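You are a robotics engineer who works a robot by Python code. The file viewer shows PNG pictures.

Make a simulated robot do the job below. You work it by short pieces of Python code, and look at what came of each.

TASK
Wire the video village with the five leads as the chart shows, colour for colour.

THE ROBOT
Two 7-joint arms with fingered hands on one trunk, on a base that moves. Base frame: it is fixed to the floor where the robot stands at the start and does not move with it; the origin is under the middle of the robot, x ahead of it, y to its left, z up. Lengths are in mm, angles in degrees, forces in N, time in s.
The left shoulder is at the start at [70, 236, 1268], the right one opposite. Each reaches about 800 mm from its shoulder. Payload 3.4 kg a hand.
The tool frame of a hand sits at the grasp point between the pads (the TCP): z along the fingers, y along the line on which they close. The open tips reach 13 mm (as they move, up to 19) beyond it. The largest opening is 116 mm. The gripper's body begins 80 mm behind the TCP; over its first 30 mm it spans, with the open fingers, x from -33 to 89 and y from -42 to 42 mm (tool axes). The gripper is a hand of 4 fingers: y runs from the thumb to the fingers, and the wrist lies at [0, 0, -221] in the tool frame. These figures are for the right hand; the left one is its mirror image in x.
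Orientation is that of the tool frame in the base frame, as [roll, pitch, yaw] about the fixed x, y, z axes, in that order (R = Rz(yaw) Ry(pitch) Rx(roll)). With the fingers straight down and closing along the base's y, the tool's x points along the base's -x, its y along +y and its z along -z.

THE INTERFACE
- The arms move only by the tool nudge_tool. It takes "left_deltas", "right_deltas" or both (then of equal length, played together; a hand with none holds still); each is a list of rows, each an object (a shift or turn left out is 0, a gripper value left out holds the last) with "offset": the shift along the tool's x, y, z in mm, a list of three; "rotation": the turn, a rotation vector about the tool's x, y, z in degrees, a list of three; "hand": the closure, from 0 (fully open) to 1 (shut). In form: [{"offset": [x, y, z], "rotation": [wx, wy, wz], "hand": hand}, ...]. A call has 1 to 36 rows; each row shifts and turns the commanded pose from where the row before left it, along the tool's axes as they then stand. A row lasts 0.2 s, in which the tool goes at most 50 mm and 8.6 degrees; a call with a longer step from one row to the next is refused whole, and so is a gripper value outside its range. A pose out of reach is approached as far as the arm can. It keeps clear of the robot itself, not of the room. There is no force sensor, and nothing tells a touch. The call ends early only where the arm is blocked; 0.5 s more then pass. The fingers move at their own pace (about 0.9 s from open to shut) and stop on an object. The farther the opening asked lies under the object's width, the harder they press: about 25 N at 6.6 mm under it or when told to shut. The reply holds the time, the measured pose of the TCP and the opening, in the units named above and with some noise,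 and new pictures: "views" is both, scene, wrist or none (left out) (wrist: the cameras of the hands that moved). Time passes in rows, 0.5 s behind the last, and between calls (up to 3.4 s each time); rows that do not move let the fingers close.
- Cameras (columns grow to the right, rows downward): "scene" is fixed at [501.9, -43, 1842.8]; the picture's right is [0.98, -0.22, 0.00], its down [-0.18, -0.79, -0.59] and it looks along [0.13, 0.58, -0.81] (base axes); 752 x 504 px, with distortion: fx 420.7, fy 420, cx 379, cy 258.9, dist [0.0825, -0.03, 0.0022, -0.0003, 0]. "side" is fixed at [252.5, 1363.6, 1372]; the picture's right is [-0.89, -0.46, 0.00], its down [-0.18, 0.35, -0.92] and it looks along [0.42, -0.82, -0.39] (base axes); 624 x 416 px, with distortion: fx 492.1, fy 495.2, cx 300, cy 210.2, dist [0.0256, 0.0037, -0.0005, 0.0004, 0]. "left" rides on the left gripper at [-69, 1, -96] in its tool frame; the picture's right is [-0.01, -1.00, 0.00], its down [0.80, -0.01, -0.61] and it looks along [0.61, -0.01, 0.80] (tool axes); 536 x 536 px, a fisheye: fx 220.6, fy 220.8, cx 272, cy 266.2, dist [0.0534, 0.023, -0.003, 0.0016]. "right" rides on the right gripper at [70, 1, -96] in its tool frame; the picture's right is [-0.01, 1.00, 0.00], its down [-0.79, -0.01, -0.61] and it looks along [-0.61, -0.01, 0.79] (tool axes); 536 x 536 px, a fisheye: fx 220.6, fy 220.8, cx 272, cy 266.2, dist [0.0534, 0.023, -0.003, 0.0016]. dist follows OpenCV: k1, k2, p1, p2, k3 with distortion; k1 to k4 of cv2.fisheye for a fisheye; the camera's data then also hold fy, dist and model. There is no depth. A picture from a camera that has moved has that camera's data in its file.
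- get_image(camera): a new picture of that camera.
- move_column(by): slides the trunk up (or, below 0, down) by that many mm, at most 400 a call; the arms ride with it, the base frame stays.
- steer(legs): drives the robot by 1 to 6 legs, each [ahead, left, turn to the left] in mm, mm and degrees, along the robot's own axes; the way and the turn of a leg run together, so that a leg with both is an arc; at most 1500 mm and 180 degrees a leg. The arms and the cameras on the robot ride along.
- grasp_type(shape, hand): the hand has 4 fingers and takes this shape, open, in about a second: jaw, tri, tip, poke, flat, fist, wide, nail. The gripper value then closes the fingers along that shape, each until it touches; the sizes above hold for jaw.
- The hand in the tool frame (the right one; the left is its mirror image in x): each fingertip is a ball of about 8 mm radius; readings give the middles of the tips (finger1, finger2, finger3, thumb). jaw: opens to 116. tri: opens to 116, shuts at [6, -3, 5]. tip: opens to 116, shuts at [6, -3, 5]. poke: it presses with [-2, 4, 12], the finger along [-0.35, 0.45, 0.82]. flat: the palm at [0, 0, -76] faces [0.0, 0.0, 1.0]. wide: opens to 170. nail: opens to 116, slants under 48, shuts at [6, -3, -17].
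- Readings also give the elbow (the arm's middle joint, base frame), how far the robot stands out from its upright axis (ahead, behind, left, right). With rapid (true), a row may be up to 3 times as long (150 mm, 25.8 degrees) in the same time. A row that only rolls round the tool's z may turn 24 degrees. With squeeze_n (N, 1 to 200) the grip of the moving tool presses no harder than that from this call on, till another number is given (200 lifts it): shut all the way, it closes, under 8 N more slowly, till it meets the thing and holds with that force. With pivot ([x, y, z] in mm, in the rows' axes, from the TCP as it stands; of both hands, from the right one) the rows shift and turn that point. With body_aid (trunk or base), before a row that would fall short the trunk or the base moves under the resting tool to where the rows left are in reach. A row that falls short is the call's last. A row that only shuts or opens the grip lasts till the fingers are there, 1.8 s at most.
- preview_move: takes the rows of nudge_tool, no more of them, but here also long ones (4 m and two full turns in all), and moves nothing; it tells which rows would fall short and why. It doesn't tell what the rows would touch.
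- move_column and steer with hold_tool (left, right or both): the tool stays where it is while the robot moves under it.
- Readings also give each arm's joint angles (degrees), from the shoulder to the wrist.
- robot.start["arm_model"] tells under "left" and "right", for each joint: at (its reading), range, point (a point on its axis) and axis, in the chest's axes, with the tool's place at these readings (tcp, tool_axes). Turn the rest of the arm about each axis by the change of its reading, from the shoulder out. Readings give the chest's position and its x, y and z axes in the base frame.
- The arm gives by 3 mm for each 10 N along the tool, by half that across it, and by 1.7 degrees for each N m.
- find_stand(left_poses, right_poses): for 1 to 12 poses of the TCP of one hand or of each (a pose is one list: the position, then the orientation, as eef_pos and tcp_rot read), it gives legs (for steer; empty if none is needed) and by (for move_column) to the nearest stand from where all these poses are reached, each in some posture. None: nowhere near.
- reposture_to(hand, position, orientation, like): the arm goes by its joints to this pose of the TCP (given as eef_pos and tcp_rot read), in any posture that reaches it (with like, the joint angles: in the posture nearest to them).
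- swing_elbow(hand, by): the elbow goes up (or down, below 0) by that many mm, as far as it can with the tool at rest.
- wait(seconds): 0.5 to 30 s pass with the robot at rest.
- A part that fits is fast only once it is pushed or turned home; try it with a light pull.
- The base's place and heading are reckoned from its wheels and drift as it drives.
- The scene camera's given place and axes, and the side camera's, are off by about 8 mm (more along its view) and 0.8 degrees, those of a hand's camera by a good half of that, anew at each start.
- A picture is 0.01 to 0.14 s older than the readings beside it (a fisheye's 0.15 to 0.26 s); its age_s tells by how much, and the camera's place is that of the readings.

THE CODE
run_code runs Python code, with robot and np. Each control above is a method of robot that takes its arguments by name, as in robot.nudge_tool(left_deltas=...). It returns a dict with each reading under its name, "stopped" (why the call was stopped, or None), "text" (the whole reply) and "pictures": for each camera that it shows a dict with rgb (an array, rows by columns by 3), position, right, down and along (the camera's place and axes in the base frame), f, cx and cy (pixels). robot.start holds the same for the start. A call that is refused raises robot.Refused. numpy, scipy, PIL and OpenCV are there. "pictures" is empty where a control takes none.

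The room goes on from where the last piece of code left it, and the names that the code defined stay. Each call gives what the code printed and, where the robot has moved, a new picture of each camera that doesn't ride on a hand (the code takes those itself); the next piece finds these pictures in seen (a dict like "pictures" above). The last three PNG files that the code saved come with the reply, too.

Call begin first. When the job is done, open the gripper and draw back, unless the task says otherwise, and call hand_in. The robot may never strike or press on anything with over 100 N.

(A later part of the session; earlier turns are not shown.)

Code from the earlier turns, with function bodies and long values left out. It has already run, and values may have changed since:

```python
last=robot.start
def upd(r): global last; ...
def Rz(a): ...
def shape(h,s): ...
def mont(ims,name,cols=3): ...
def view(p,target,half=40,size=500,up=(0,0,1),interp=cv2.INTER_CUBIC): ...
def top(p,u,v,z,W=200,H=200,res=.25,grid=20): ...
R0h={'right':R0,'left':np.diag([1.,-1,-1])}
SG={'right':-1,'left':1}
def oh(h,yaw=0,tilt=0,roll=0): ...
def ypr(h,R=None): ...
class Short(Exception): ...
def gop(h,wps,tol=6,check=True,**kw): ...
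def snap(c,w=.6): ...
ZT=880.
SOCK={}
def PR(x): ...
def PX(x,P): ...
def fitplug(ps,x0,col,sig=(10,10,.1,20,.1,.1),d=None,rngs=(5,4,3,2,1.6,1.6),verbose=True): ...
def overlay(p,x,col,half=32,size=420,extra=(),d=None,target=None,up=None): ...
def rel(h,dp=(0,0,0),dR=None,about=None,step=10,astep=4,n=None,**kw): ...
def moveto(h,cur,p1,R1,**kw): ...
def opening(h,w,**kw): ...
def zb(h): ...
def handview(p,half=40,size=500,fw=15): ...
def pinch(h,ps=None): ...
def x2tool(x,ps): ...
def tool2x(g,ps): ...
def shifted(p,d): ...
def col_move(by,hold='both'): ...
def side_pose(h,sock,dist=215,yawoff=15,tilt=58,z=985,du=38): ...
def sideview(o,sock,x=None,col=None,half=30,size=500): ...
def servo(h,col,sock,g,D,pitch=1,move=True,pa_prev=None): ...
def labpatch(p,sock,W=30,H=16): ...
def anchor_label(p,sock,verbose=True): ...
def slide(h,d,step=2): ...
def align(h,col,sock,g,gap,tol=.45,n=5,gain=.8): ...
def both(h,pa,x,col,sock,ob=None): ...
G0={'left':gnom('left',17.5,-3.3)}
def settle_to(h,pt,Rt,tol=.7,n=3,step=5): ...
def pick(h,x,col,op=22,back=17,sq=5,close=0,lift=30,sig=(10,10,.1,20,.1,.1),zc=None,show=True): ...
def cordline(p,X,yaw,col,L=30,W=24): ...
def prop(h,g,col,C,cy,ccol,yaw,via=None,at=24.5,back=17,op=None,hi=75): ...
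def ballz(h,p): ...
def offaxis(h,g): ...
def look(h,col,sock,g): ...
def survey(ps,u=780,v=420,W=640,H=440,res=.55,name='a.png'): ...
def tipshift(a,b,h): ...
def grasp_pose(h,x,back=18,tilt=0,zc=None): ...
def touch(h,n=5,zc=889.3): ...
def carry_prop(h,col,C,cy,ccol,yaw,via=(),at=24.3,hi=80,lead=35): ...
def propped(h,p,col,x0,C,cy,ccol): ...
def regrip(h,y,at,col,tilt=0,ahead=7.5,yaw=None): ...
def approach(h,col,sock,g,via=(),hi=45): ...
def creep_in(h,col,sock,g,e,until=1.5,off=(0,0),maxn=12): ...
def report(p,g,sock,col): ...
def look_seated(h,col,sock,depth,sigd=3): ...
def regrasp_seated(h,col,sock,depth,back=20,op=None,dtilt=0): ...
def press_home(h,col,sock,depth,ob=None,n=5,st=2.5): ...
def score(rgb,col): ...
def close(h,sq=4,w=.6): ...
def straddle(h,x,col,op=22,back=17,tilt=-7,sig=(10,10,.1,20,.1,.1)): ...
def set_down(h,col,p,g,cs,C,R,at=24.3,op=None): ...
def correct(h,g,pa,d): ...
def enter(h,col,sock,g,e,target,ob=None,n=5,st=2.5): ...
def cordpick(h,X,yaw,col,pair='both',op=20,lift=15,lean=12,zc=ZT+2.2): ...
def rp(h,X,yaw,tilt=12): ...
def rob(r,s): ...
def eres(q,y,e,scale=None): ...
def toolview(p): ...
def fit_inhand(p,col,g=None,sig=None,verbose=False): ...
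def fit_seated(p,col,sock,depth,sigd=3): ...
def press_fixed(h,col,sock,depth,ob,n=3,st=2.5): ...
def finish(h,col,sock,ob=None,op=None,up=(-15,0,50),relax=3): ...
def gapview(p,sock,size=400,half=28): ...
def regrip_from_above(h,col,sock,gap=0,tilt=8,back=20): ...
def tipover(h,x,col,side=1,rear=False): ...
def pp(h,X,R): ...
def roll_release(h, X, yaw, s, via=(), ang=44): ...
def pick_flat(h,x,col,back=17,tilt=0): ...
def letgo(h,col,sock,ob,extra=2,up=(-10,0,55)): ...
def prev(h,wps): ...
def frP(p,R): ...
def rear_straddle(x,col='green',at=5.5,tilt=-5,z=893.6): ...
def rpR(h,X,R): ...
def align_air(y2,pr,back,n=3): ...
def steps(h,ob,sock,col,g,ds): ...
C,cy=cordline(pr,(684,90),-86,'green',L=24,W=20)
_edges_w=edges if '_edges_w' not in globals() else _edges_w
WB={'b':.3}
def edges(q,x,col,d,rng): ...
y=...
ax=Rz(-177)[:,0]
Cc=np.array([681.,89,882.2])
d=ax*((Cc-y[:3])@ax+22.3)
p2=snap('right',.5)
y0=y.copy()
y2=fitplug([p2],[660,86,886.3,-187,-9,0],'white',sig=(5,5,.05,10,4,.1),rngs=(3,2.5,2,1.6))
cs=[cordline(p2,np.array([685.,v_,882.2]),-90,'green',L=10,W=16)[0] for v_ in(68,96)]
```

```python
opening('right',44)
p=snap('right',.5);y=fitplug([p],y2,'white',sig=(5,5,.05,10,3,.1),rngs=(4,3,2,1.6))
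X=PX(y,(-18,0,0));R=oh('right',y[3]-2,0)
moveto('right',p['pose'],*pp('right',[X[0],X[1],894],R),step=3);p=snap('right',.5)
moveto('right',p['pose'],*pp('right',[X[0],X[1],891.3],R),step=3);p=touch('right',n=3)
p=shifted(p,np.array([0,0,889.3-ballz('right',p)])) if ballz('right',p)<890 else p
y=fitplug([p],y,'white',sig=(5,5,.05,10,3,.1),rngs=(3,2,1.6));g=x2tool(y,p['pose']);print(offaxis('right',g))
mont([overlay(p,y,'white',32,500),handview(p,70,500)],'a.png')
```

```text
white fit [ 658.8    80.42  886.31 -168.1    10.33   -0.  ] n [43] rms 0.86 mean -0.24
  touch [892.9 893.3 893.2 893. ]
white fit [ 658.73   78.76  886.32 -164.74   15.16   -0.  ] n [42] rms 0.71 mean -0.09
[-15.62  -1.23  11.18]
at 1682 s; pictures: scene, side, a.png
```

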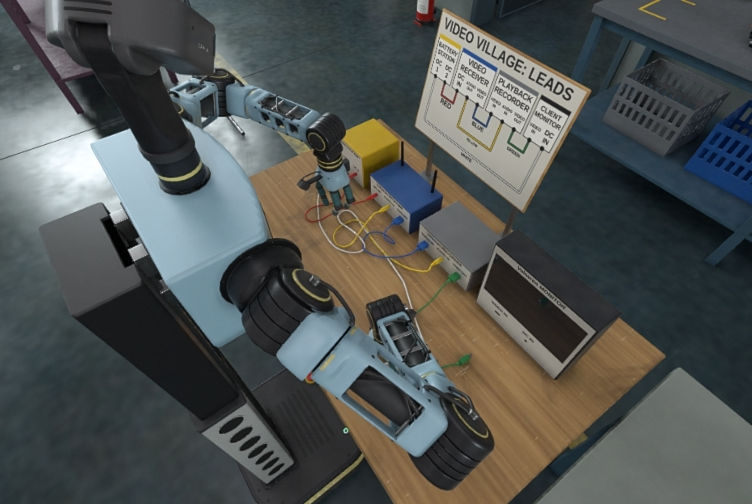

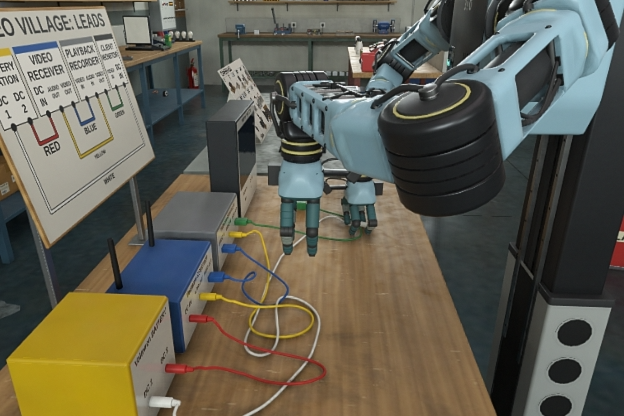

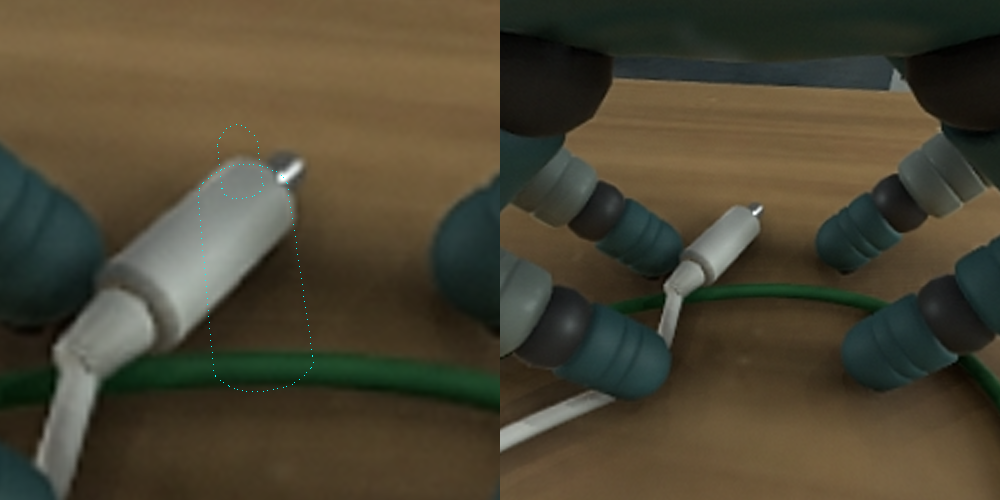

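```python
rel('right',(0,0,12),step=4)
p=snap('right',.5);y=fitplug([p],[661,87,886.2,-208,-2,0],'white',sig=(5,5,.05,10,2,.1),rngs=(3,2,1.6));a=overlay(p,y,'white',36,500)
X=PX(y,(-16,0,0));R=oh('right',-188,-9)
prev('right',[pp('right',[X[0],X[1],892],R)])
moveto('right',p['pose'],*pp('right',[X[0],X[1],892],R),step=3)
for w_ in(34,26,19): opening('right',w_,squeeze_n=4)
p=snap('right',.5);print(last['right_joints'] if 'right_joints' in last else [k for k in last])
mont([a,handview(p,40,500)],'a.png')
```

```text
white fit [ 661.63   81.33  886.17 -199.86   -9.51    0.  ] n [60] rms 0.51 mean 0.27
1 every row is in reach
right fingertips at the last pose, as now bent (base frame): [[636.0, 321.0, 896.0], [600.0, 311.0, 890.0], [586.0, 363.0, 890.0], [622.0, 373.0, 896.0]]
['stopped', 'text', 'time_s', 'left_eef_pos', 'left_tcp_rot', 'left_opening', 'left_shape', 'left_fingertips', 'left_joint angles', 'left_elbow', 'right_eef_pos', 'right_tcp_rot', 'right_opening', 'right_shape', 'right_fingertips', 'right_joint angles', 'right_elbow', 'trunk travel left (down, up)', 'robot x, y, heading', 'stands out', 'chest position', 'chest axes', 'pictures']
at 1690 s; pictures: scene, side, a.png
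```

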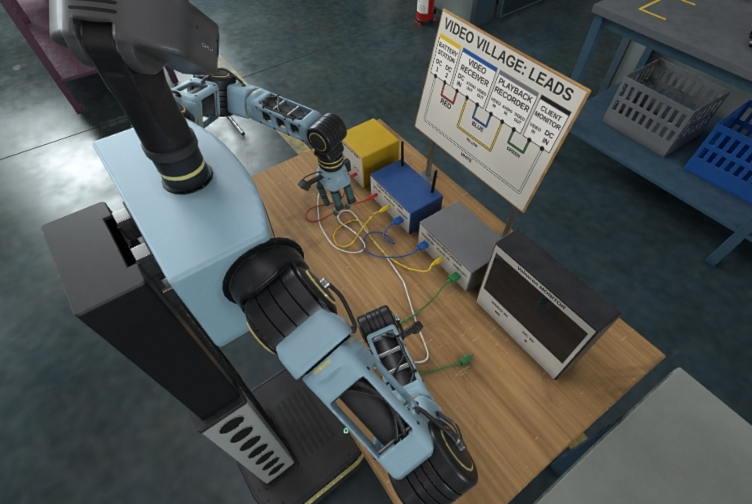

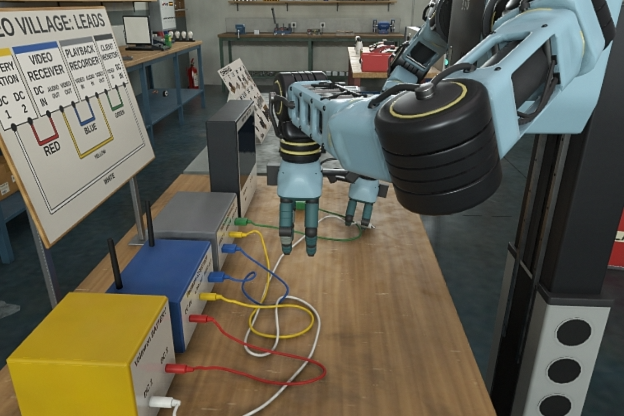

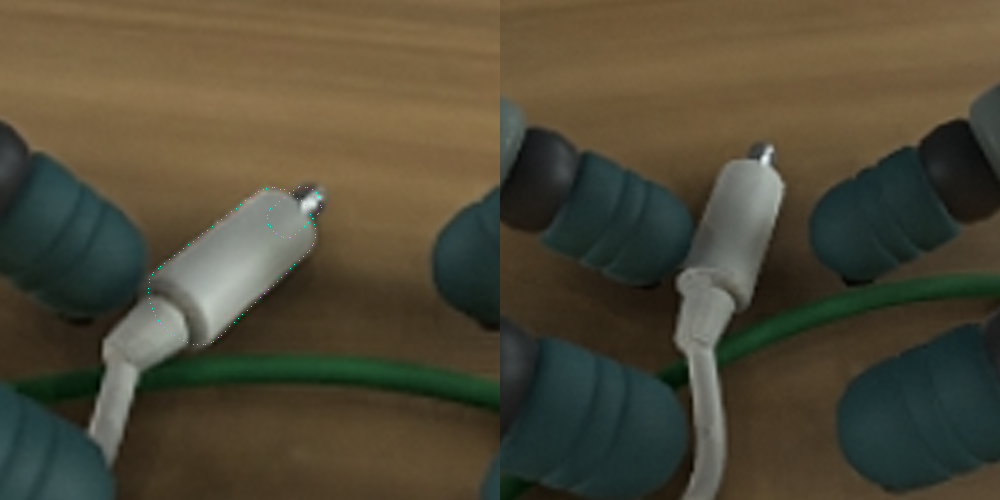

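```python
y=fitplug([p],[659,80,886.2,-200,-5,0],'white',sig=(5,5,.05,10,4,.1),rngs=(3,2.5,2,1.6));print(offaxis('right',x2tool(y,p['pose'])),ballz('right',p),last['right_joint angles'])
p=touch('right',n=2)
y=fitplug([p],y,'white',sig=(5,5,.05,10,4,.1),rngs=(3,2.5,2,1.6));g=x2tool(y,p['pose']);print(offaxis('right',g))
mont([overlay(p,y,'white',36,500),top(p,690,85,883,90,90,.18,10)],'a.png')
```

```text
white fit [ 659.81   79.56  886.21 -203.98   -2.83   -0.  ] n [44] rms 0.15 mean -0.07
[-17.16  -3.35   5.88] 892.928305698118 [19.2, 65.9, -77.4, 130.3, 22.9, -69.0, 172.8]
  touch [892.9 889.5 889.2]
white fit [ 661.72   82.79  886.21 -208.54   -1.53   -0.  ] n [40] rms 0.08 mean -0.03
[-16.43  -2.06   2.55]
at 1693 s; pictures: scene, side, a.png
```

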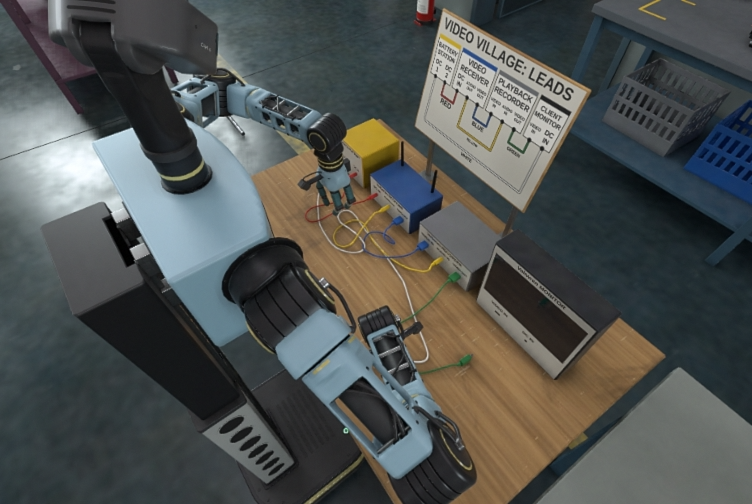

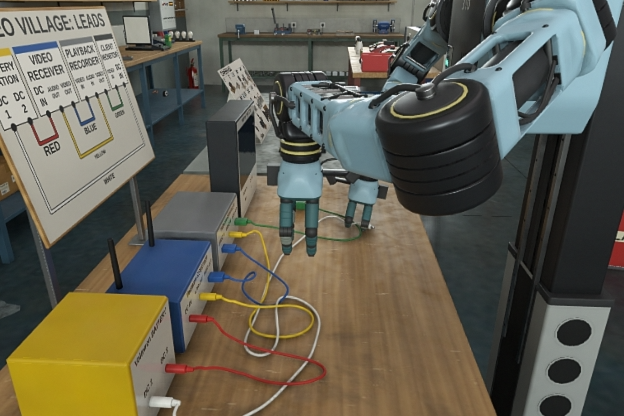

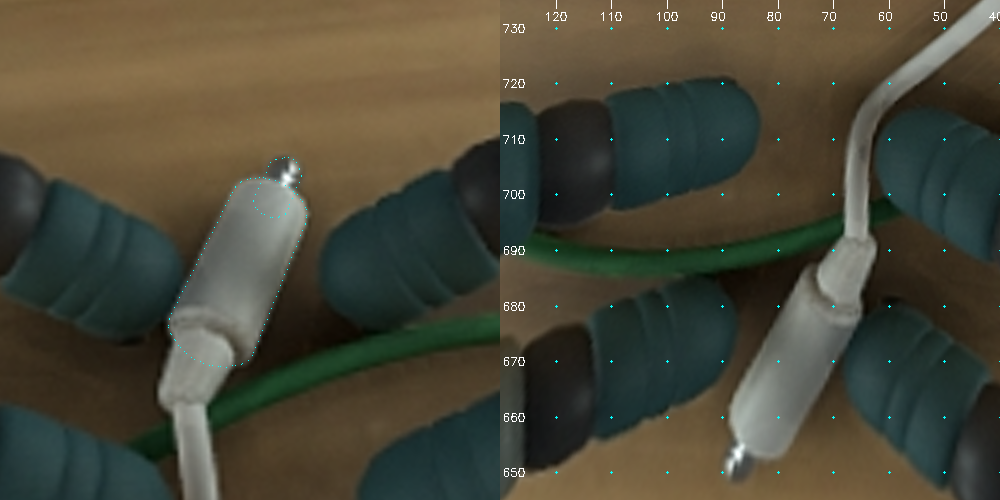

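```python
C,cy=cordline(p,(688,102),-92,'green',L=16,W=12)
M=R0h['right'];pin=M@np.array([19*SG['right'],0,zb('right')]);yy=np.r_[0,0,0,-3,7,0.];yy[:3]=pin-PR(yy)@[-17,0,2.8];G0['right']=x2tool(yy,(np.zeros(3),M))
rel('right',(0,0,1.5));opening('right',3.3,squeeze_n=4);upd(robot.wait(seconds=.5))
try:
    p,g,cs,target,R=carry_prop('right','white',np.array([688.,96,882.2]),-90,'green',-180,hi=15,at=21)
    y=tool2x(g,p['pose']);print(offaxis('right',g),y,cs)
    mont([overlay(p,y,'white',40,500,extra=[C]),handview(p,70,500)],'a.png')
except Short as ex: print(ex)
```

```text
cord [687.31 102.02 882.2 ] yaw -90.4 w 4.1 ok 64 sd 0.12
  cord [687.96 110.   882.2 ] yaw -97.2 w 4.3 ok 56 sd 0.12
  cord [689.33  82.   882.2 ] yaw -78.3 w 4.4 ok 56 sd 0.14
[-15.67  -0.9    2.8 ] [ 666.23   93.03  897.93 -177.05    1.82    0.45] [array([687.96, 110.  , 882.2 ]), array([689.33,  82.  , 882.2 ])]
at 1702 s; pictures: scene, side, a.png
```

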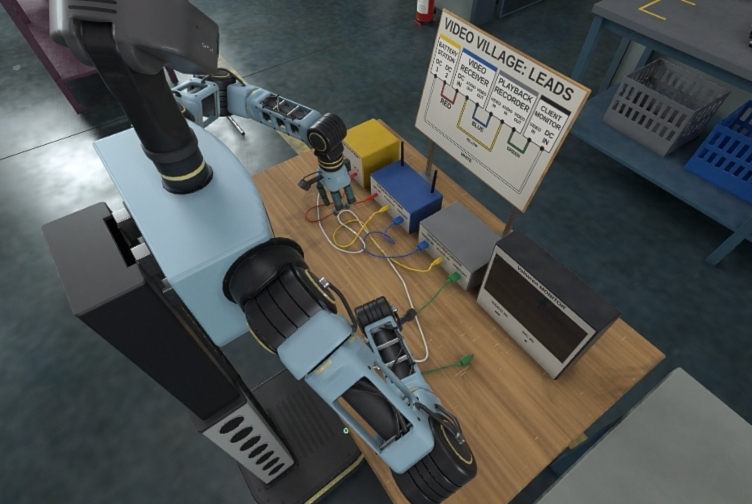

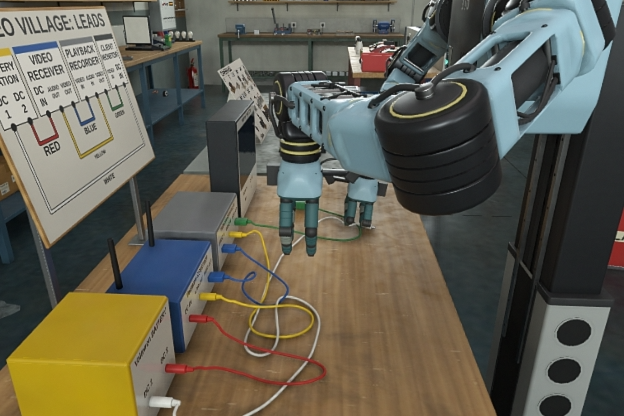

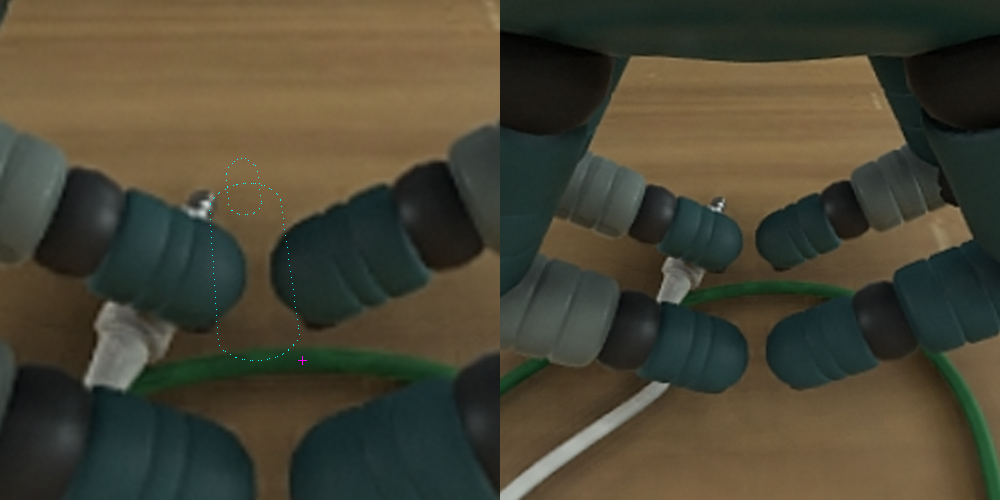

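```python
rel('right',(0,0,45),step=10);opening('right',30)
gop('right',[([715,80,955],oh('right',-130,-5)),([740,70,965],oh('right',-60,0))],quiet=True)
shape('right','jaw');opening('right',116)
pr=snap('right');survey([pr],760,70,320,300,.4)
```

```text
at 1711 s; pictures: scene, side, a.png
```

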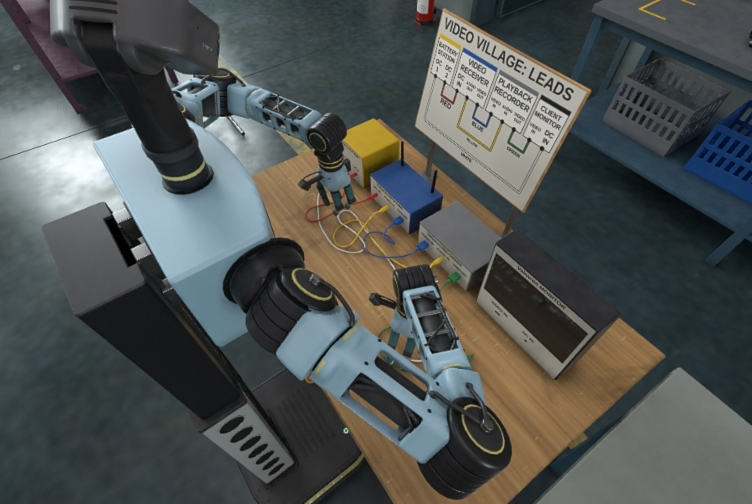

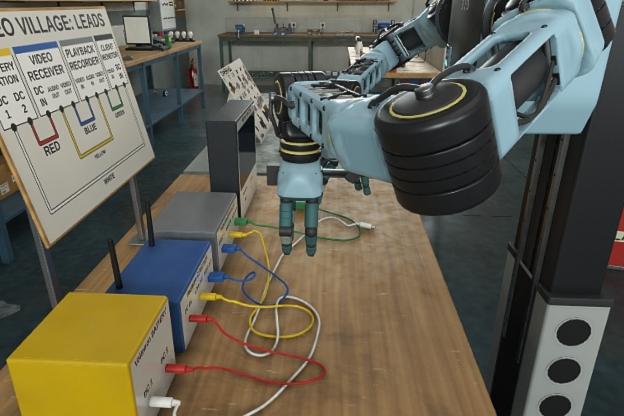

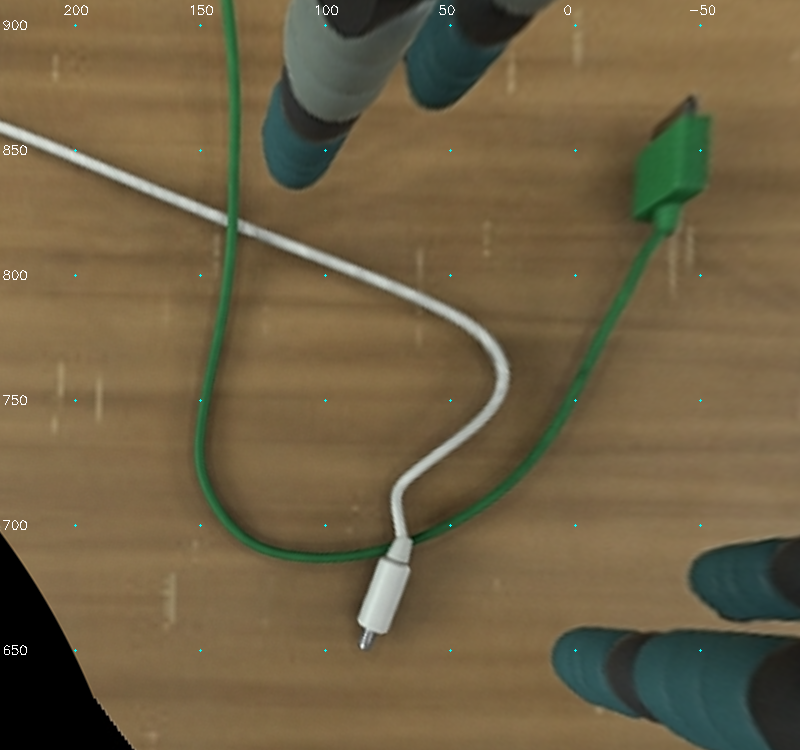

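```python
am=robot.start['arm_model']['right']
print([ (k,(v.get('range') if isinstance(v,dict) else v)) for k,v in (am.items() if isinstance(am,dict) else enumerate(am))][:12])
xw=fitplug([pr],[660,80,886.2,-198,-2,0],'white',sig=(5,5,.05,10,2,.1),rngs=(3,2,1.6))
for yw in(-192,-198,-205):
    prev('right',[([715,80,955],oh('right',-130,-5)),pp('right',[676,76,925],oh('right',yw,-7)),pp('right',[676,76,889],oh('right',yw,-7))])
```

```text
[('at', [90.58, -1.02, -66.08, 82.85, 87.4, -113.74, -6.56]), ('range', [[-66.0, 170.0], [-23.0, 147.0], [-147.0, 147.0], [2.0, 144.0], [-164.0, 164.0], [-115.0, 115.0], [-172.0, 172.0]]), ('point', [[67.4, -171.4, -0.1], [67.4, -238.3, -0.2], [149.4, -236.8, 0.8], [340.2, -207.3, 14.8], [378.8, -121.8, 53.0], [400.1, 65.7, 136.6], [400.3, 65.8, 81.6]]), ('axis', [[0.0, -1.0, -0.0017], [0.0121, 0.0017, -0.9999], [0.9998, 0.0178, 0.0122], [-0.0039, -0.4069, 0.9135], [0.1034, 0.9084, 0.4051], [0.9934, -0.1144, 0.0029], [0.0032, 0.0024, -1.0]]), ('slides', [False, False, False, False, False, False, False]), ('tcp', [400.8, 66.2, -84.8]), ('tool_axes', [[-1.0, 0.0002, -0.0032], [0.0002, 1.0, 0.0024], [0.0032, 0.0024, -1.0]])]
white fit [ 660.1   82.5  886.2 -198.3   -5.9    0. ] n [66] rms 0.11 mean -0.08
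7 every row is in reach
right fingertips at the last pose, as now bent (base frame): [[642.0, 277.0, 893.0], [605.0, 270.0, 889.0], [579.0, 399.0, 887.0], [616.0, 407.0, 893.0]]
7 every row is in reach
right fingertips at the last pose, as now bent (base frame): [[636.0, 273.0, 893.0], [598.0, 269.0, 889.0], [586.0, 401.0, 887.0], [623.0, 404.0, 893.0]]
8 every row is in reach
right fingertips at the last pose, as now bent (base frame): [[628.0, 268.0, 893.0], [590.0, 269.0, 889.0], [594.0, 401.0, 887.0], [632.0, 400.0, 893.0]]
at 1711 s; pictures: scene, side
```

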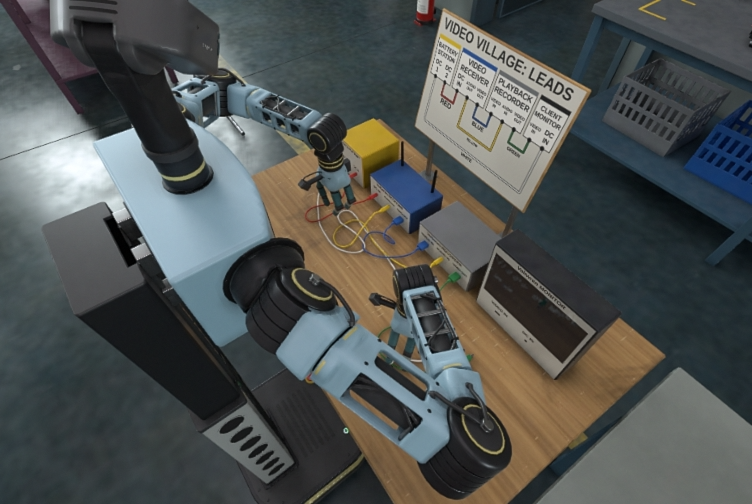

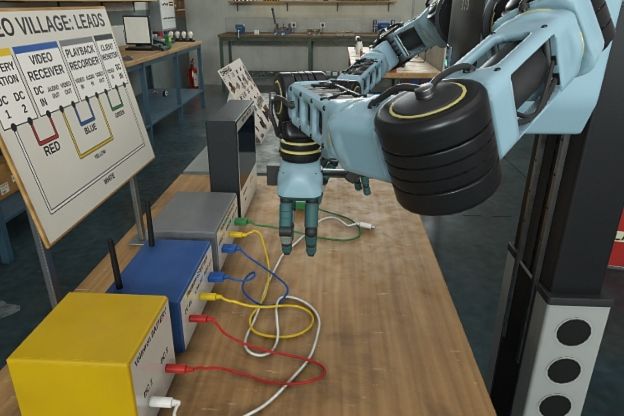

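```python
opening('right',30)
gop('right',[([715,80,955],oh('right',-130,-5)),pp('right',[676,76,945],oh('right',-196,-7))],quiet=True)
shape('right','nail');opening('right',22)
xw,p=straddle('right',xw,'white',op=20,back=14,tilt=-8,sig=(10,10,.05,20,2,.1))
```

```text
white fit [ 660.45   82.5   886.22 -199.36   -5.37    0.  ] n [58] rms 0.22 mean -0.20
  to grasp [  0.09   0.83 -22.41] ypr [161.9   -7.94  -0.09]
white fit [ 659.96   82.84  886.23 -199.61   -3.68    0.  ] n [58] rms 0.10 mean -0.07
  to grasp [ 0.46 -2.09 -5.15] ypr [160.74  -8.    -0.02]
  touch [891.2 889.3 889.6]
white fit [ 661.84   82.82  886.23 -199.4    -3.43    0.  ] n [38] rms 0.10 mean -0.03
  pinch in plug frame [-14.78   0.49   2.29]
at 1729 s; pictures: scene, side, b.png
```

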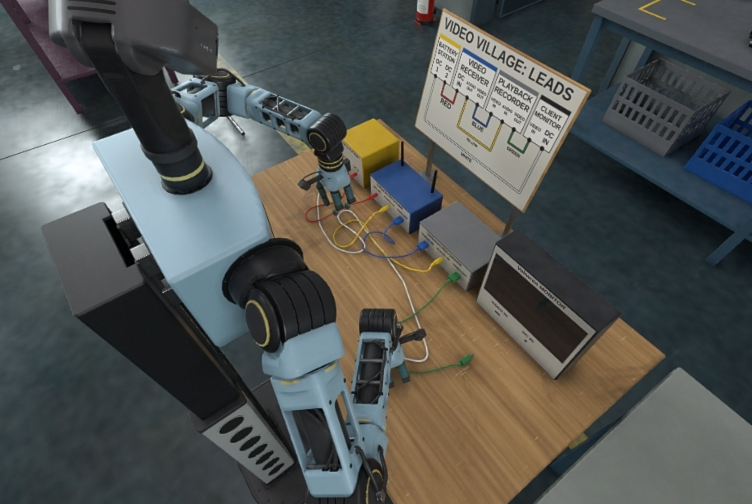

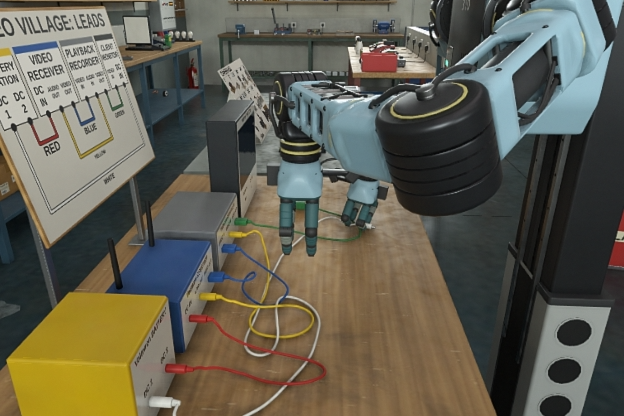

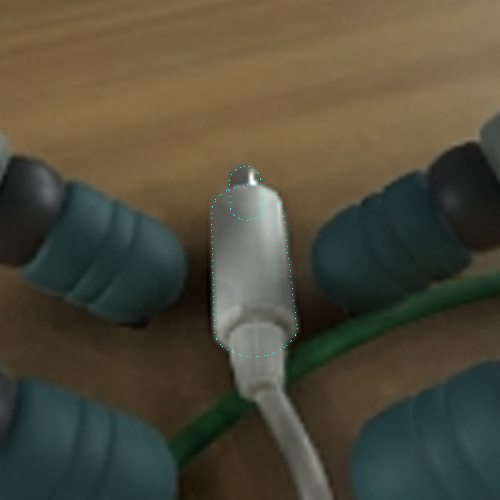

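```python
C,cy=cordline(pr,(688,110),-100,'green',L=16,W=12)
rel('right',(0,0,1.0));opening('right',3.3,squeeze_n=4);upd(robot.wait(seconds=.5))
try:
    p,g,cs,target,R=carry_prop('right','white',C,cy,'green',-190,hi=15,at=22)
    y=tool2x(g,p['pose']);print(offaxis('right',g),y,cs)
    mont([overlay(p,y,'white',40,500,extra=[C]),handview(p,70,500)],'a.png')
except Short as ex: print(ex)
```

```text
cord [687.61 110.07 882.2 ] yaw -96.3 w 3.7 ok 64 sd 0.11
  cord [690.43 123.84 882.2 ] yaw -111.5 w 4.2 ok 51 sd 0.16
  cord [685.16  96.25 882.2 ] yaw -91.9 w 4.2 ok 41 sd 0.07
[-15.68   0.71   2.14] [663.94 115.55 896.19 172.24  -2.01  -0.3 ] [array([690.43, 123.84, 882.2 ]), array([685.16,  96.25, 882.2 ])]
at 1733 s; pictures: scene, side, a.png
```

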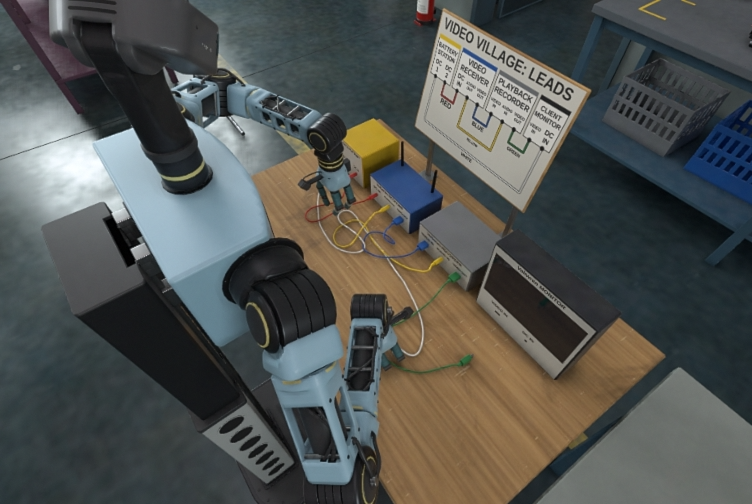

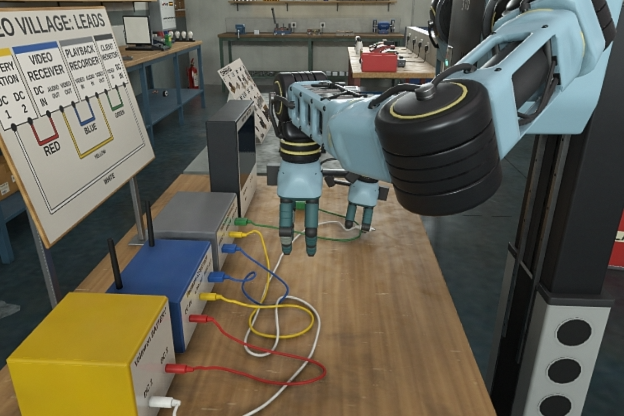

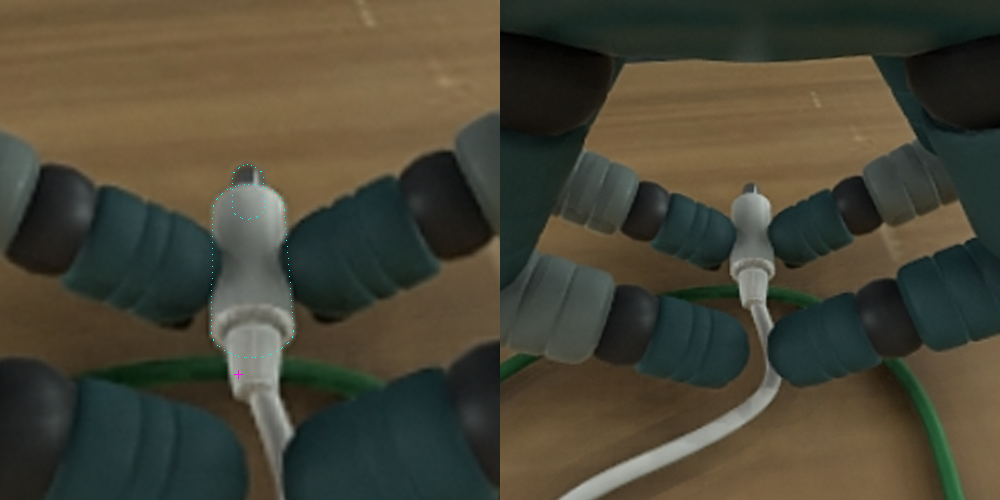

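```python
ax=Rz(y[3])[:,0];Cc=np.array([686.8,112,882.2])
d=ax*((Cc-y[:3])@ax+22);d[2]=ZT+4.4+6+1.2-PX(y,(-22,0,0))[2];print(d)
rel('right',d*[1,1,0]);rel('right',d*[0,0,1],step=3);p1=snap('right',.5)
opening('right',16);p2=snap('right',.5)
y0=y.copy();y0[:2]+=d[:2];y0[2]=886.3;y0[4]=-10
y2=fitplug([p2],y0,'white',sig=(5,5,1,10,4,.1),rngs=(3,2.5,2,1.6));print((y2[:3]-Cc)@ax,offaxis('right',x2tool(y2,p2['pose'])))
mont([handview(p1,36,500),overlay(p2,y2,'white',32,500,extra=[Cc]),handview(p2,70,500)],'a.png',3)
```

```text
[ 1.12 -0.15 -5.36]
white fit [665.36 119.76 886.23 158.27 -10.74  -0.3 ] n [39] rms 0.10 mean 0.01
22.295024449659678 [-16.53   2.41   2.7 ]
at 1737 s; pictures: scene, side, a.png
```

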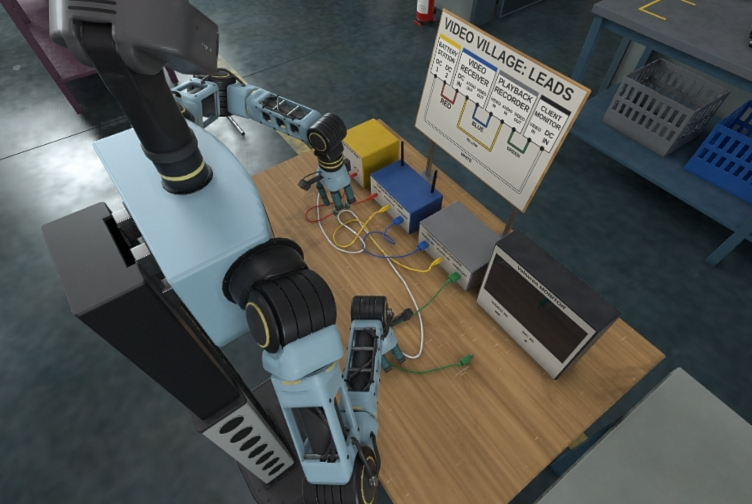

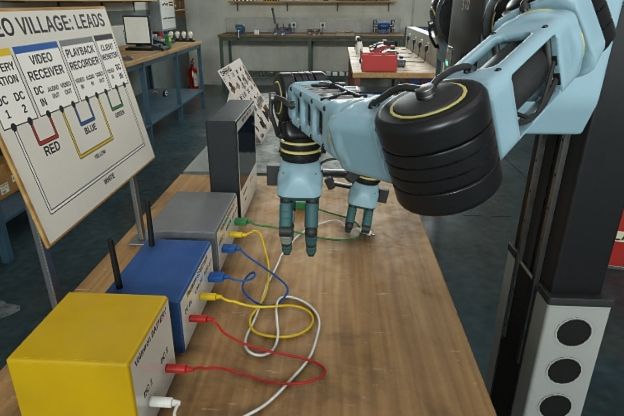

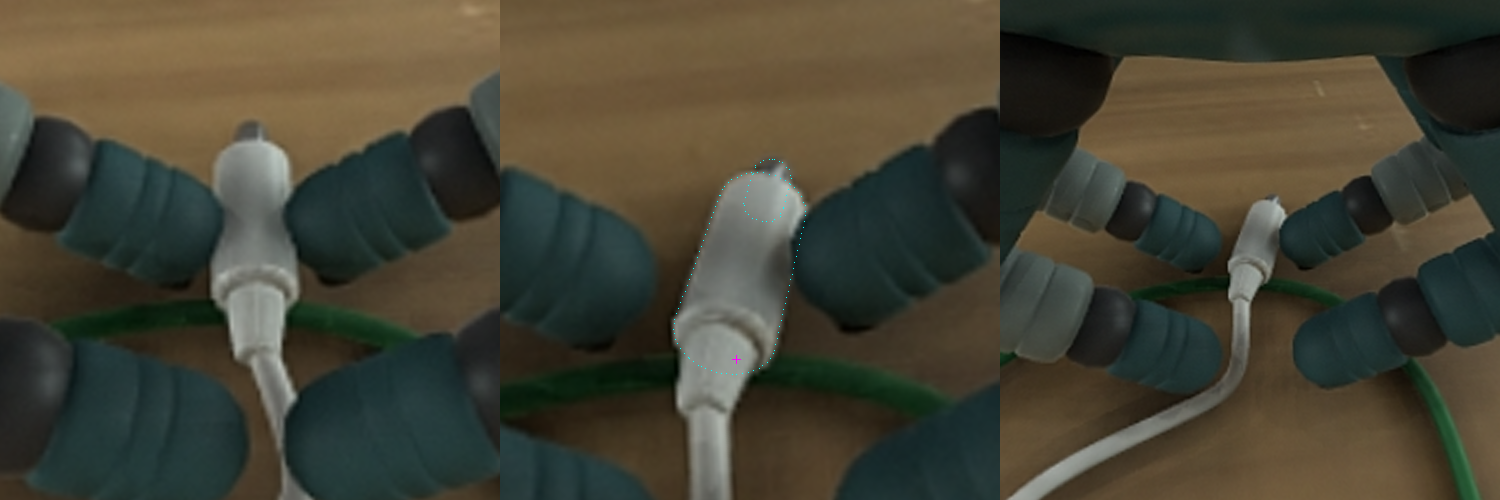

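```python
X=pinch('right',p2['pose']);R=oh('right',-193,-2)
moveto('right',p2['pose'],*pp('right',[X[0],X[1]+.7,891.0],R),step=2,astep=2);p=touch('right',n=2)
y=fitplug([p],y2,'white',sig=(5,5,.3,10,3,.1),rngs=(3,2,1.6));g=x2tool(y,p['pose']);print(offaxis('right',g),ypr('right'))
mont([overlay(p,y,'white',32,500),handview(p,70,500)],'a.png')
```

```text
touch [891.5 889.4 889.2]
white fit [664.96 120.87 886.32 158.05  -9.07  -0.3 ] n [36] rms 0.10 mean -0.03
[-17.56   1.47   0.09] [166.8  -1.6   0.1]
at 1741 s; pictures: scene, side, a.png
```

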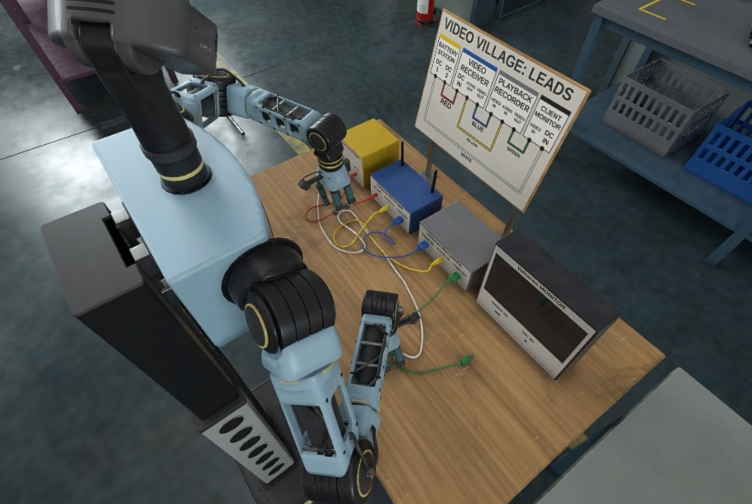

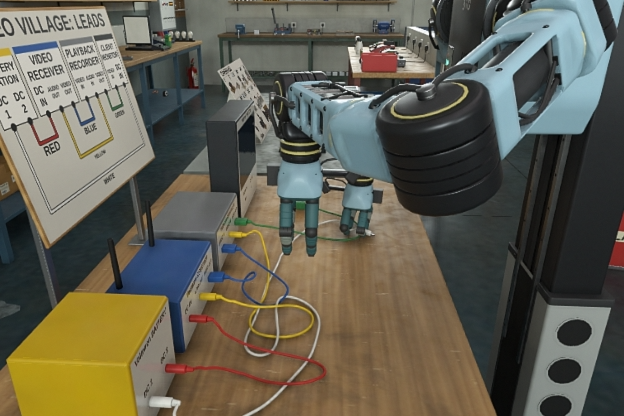

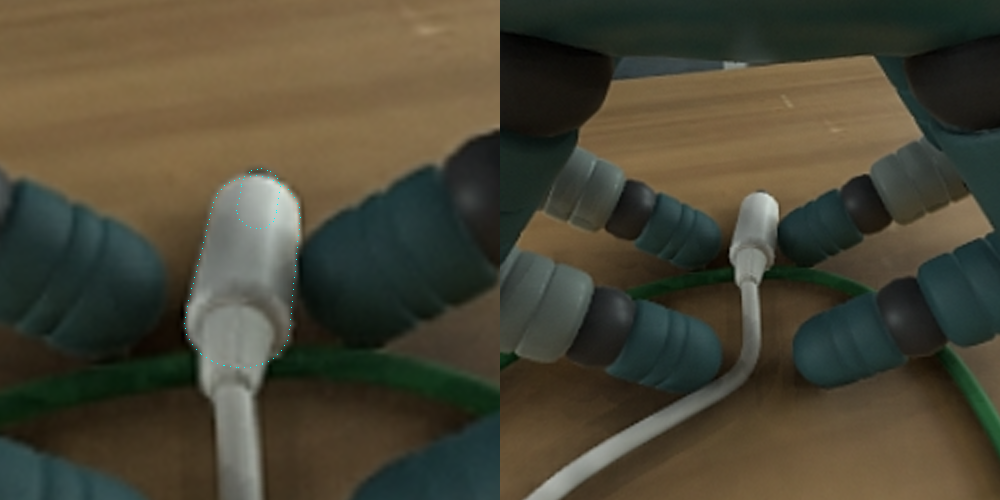

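```python
M=R0h['right'];pin=M@np.array([19*SG['right'],0,zb('right')]);yy=np.r_[0,0,0,-1,-7.5,0.];yy[:3]=pin-PR(yy)@[-17.3,0,.3];G0['right']=x2tool(yy,(np.zeros(3),M))
rel('right',(0,0,1.0));opening('right',3.7,squeeze_n=6);upd(robot.wait(seconds=.6))
rel('right',(0,0,35),step=8);p=snap('right');g=fit_inhand(p,'white',verbose=True)
mont([overlay(p,tool2x(g,p['pose']),'white',32,500),handview(p,70,500)],'a.png')
```

```text
in hand: pinch at [-15.98   0.08   0.58] yaw -4.3 pitch -7.4 roll 0.0 n 33 rms 0.11 scale 0.986
at 1746 s; pictures: scene, side, a.png
```

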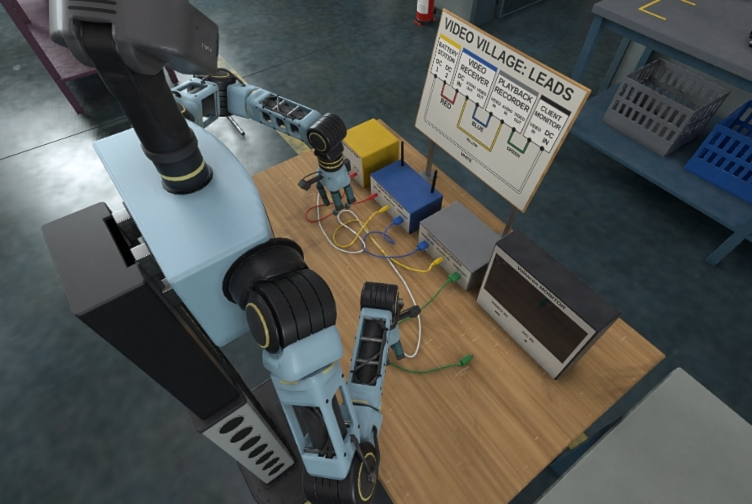

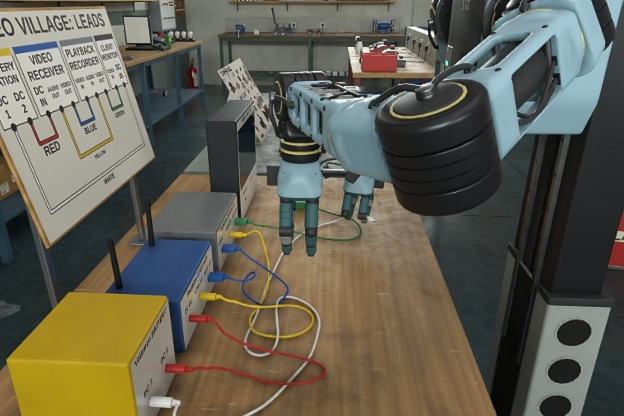

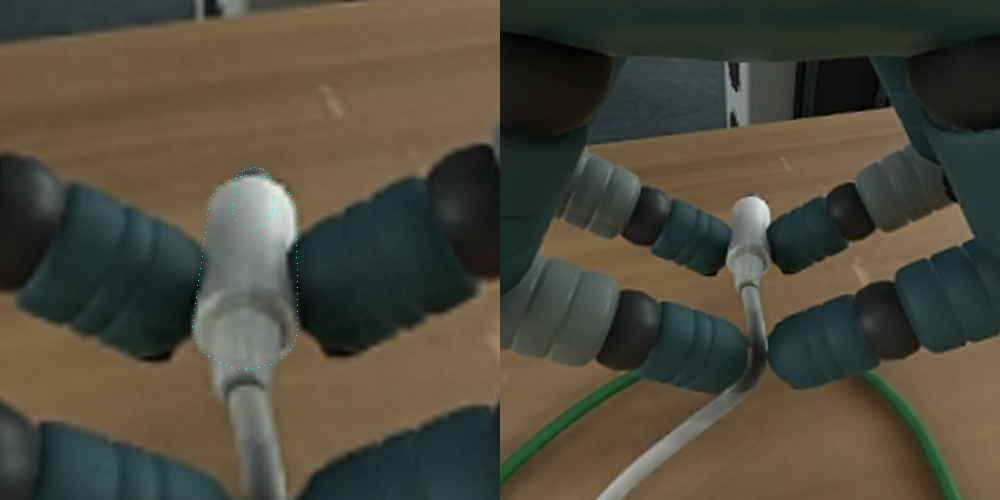

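```python
G0['right']=g
gop('right',[([700,70,945],oh('right',-150,0)),([765,-30,960],oh('right',-90,3)),([835,-75,955],oh('right',-35,6)),([862,-84,935],oh('right',0,7))],step=18,astep=6)
p=snap('right');g=fit_inhand(p,'white',g,verbose=True)
mont([overlay(p,tool2x(g,p['pose']),'white',32,500),handview(p,80,500)],'a.png')
```

```text
right at [862.72 -83.62 933.  ] err [ 0.72  0.38 -2.  ] ang 0.2 open 4.2 J [ 15.  68. -37. 103.  60. -70. -63.] elb [ 561. -190. 1240.]
  in hand: pinch at [-17.26   0.3    0.36] yaw -1.5 pitch -8.4 roll 0.0 n 21 rms 0.33 scale 1.000
at 1754 s; pictures: scene, side, a.png
```

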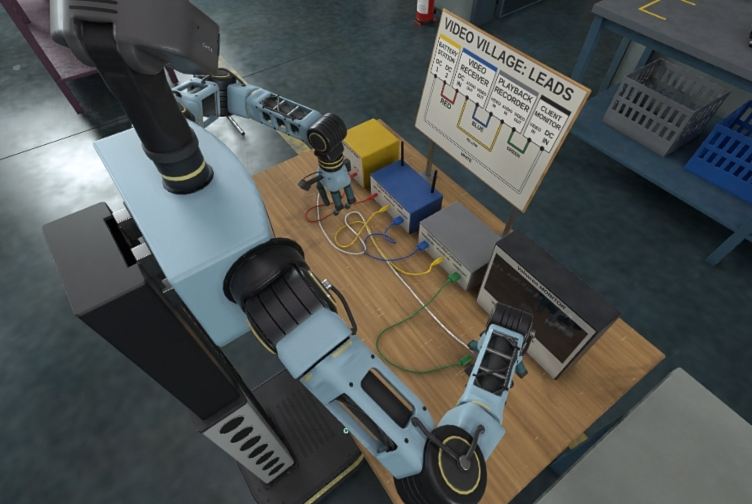

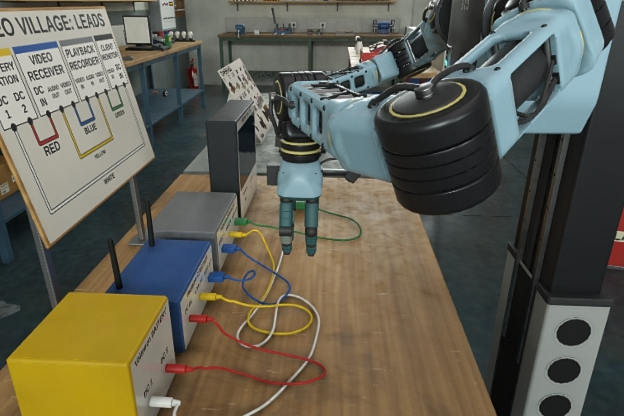

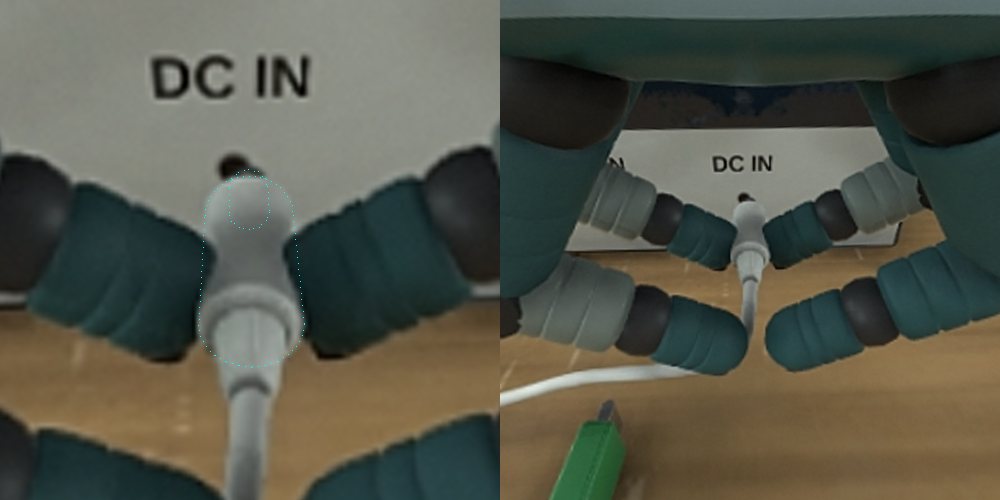

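```python
g,pa,x,e=approach('right','white','mdc',g,hi=0)
pm,Rm=side_pose('left','mdc',dist=340,du=110,z=1060);po,Ro=side_pose('left','mdc',dist=225,z=995)
gop('left',[(pm,Rm),(po,Ro)])
g,pa,x,e=look('right','white','mdc',g)
both('right',pa,x,'white','mdc','left')
```

```text
right at [892.93 -82.43 897.  ] err [-1.9   0.77 -2.88] ang 0.4 open 4.2 J [ 19.  59. -40.  92.  56. -68. -68.] elb [ 580. -165. 1207.]
  tip [-33.8   1.5  -2. ] ypr -0.3 1.1 0.3 pinch [-17.1   0.2   0.4]
  tip [-18.   -1.1   0.5] ypr 0.2 0.6 0.2 pinch [-17.2   0.2   0.4]
left at [885.31  45.74 940.  ] err [-1.89 -0.29 -0.07] ang 0.2 open 25.9 J [  65.   -7. -117.   61.   -6.   -2.  -95.] elb [ 751.  472. 1224.]
  tip [-17.4  -1.5  -0. ] ypr 0.9 -0.2 0.1 pinch [-17.4   0.3   0.3]
at 1769 s; pictures: scene, side, a.png
```

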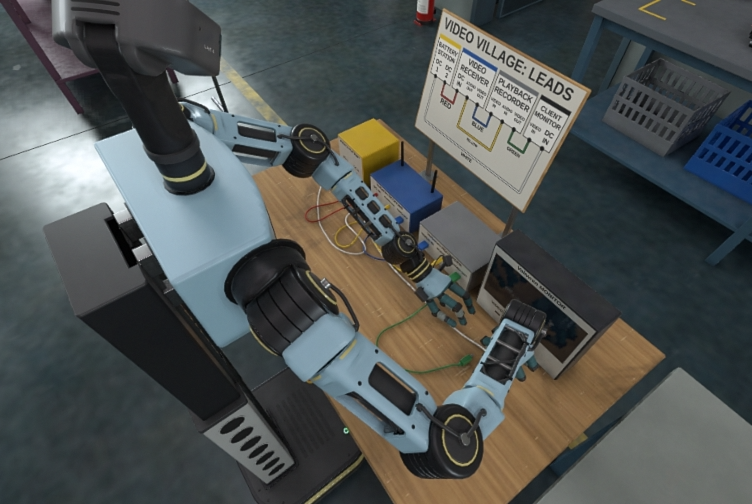

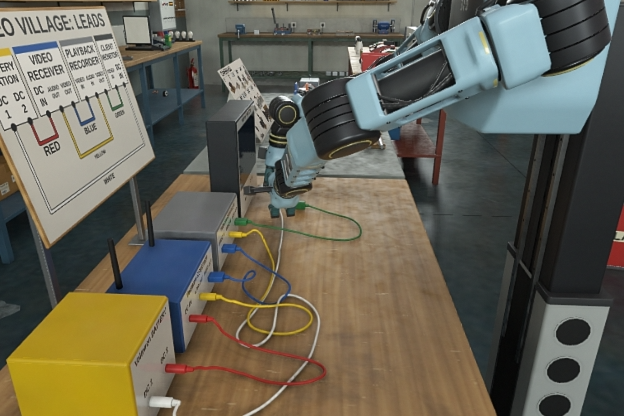

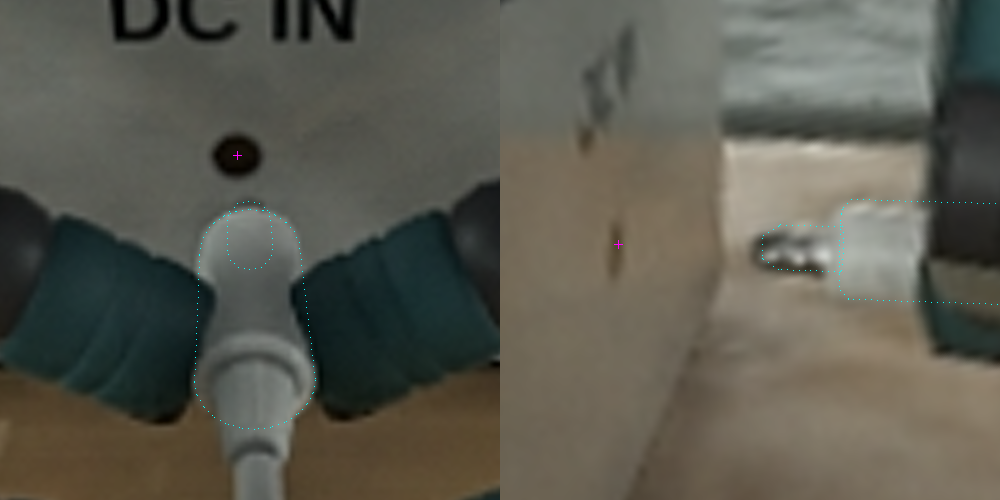

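```python
g=correct('right',g,pa,(.7,0,.3));x,e=report(pa,g,'mdc','white')
g,pa,x,e=creep_in('right','white','mdc',g,e,until=-3.5)
pl=snap('left',0)
mont([overlay(pa,x,'white',30,500,extra=[SOCK['mdc']],target=PX(x,(0,0,0))),sideview(pl,'mdc',x,'white'),view(pl,(945,-84,1030),130,500)['rgb']],'a.png',3)
```

```text
tip [-16.7  -1.5   0.3] ypr 0.9 -0.2 0.1 pinch [-18.1   0.3   0. ]
  tip [-11.8  -0.8   2.2] ypr 1.3 0.3 0.0 pinch [-17.3   0.2   0.1]
  tip [-7.6  0.4  2.5] ypr 1.2 1.1 0.0 pinch [-17.1   0.2   0.2]
  tip [-5.2 -0.3 -0.1] ypr 1.1 0.9 0.0 pinch [-17.1   0.1   0.2]
  tip [-1.7 -0.6 -0.3] ypr 1.2 0.7 0.1 pinch [-17.3   0.1   0.2]
at 1786 s; pictures: scene, side, a.png
```

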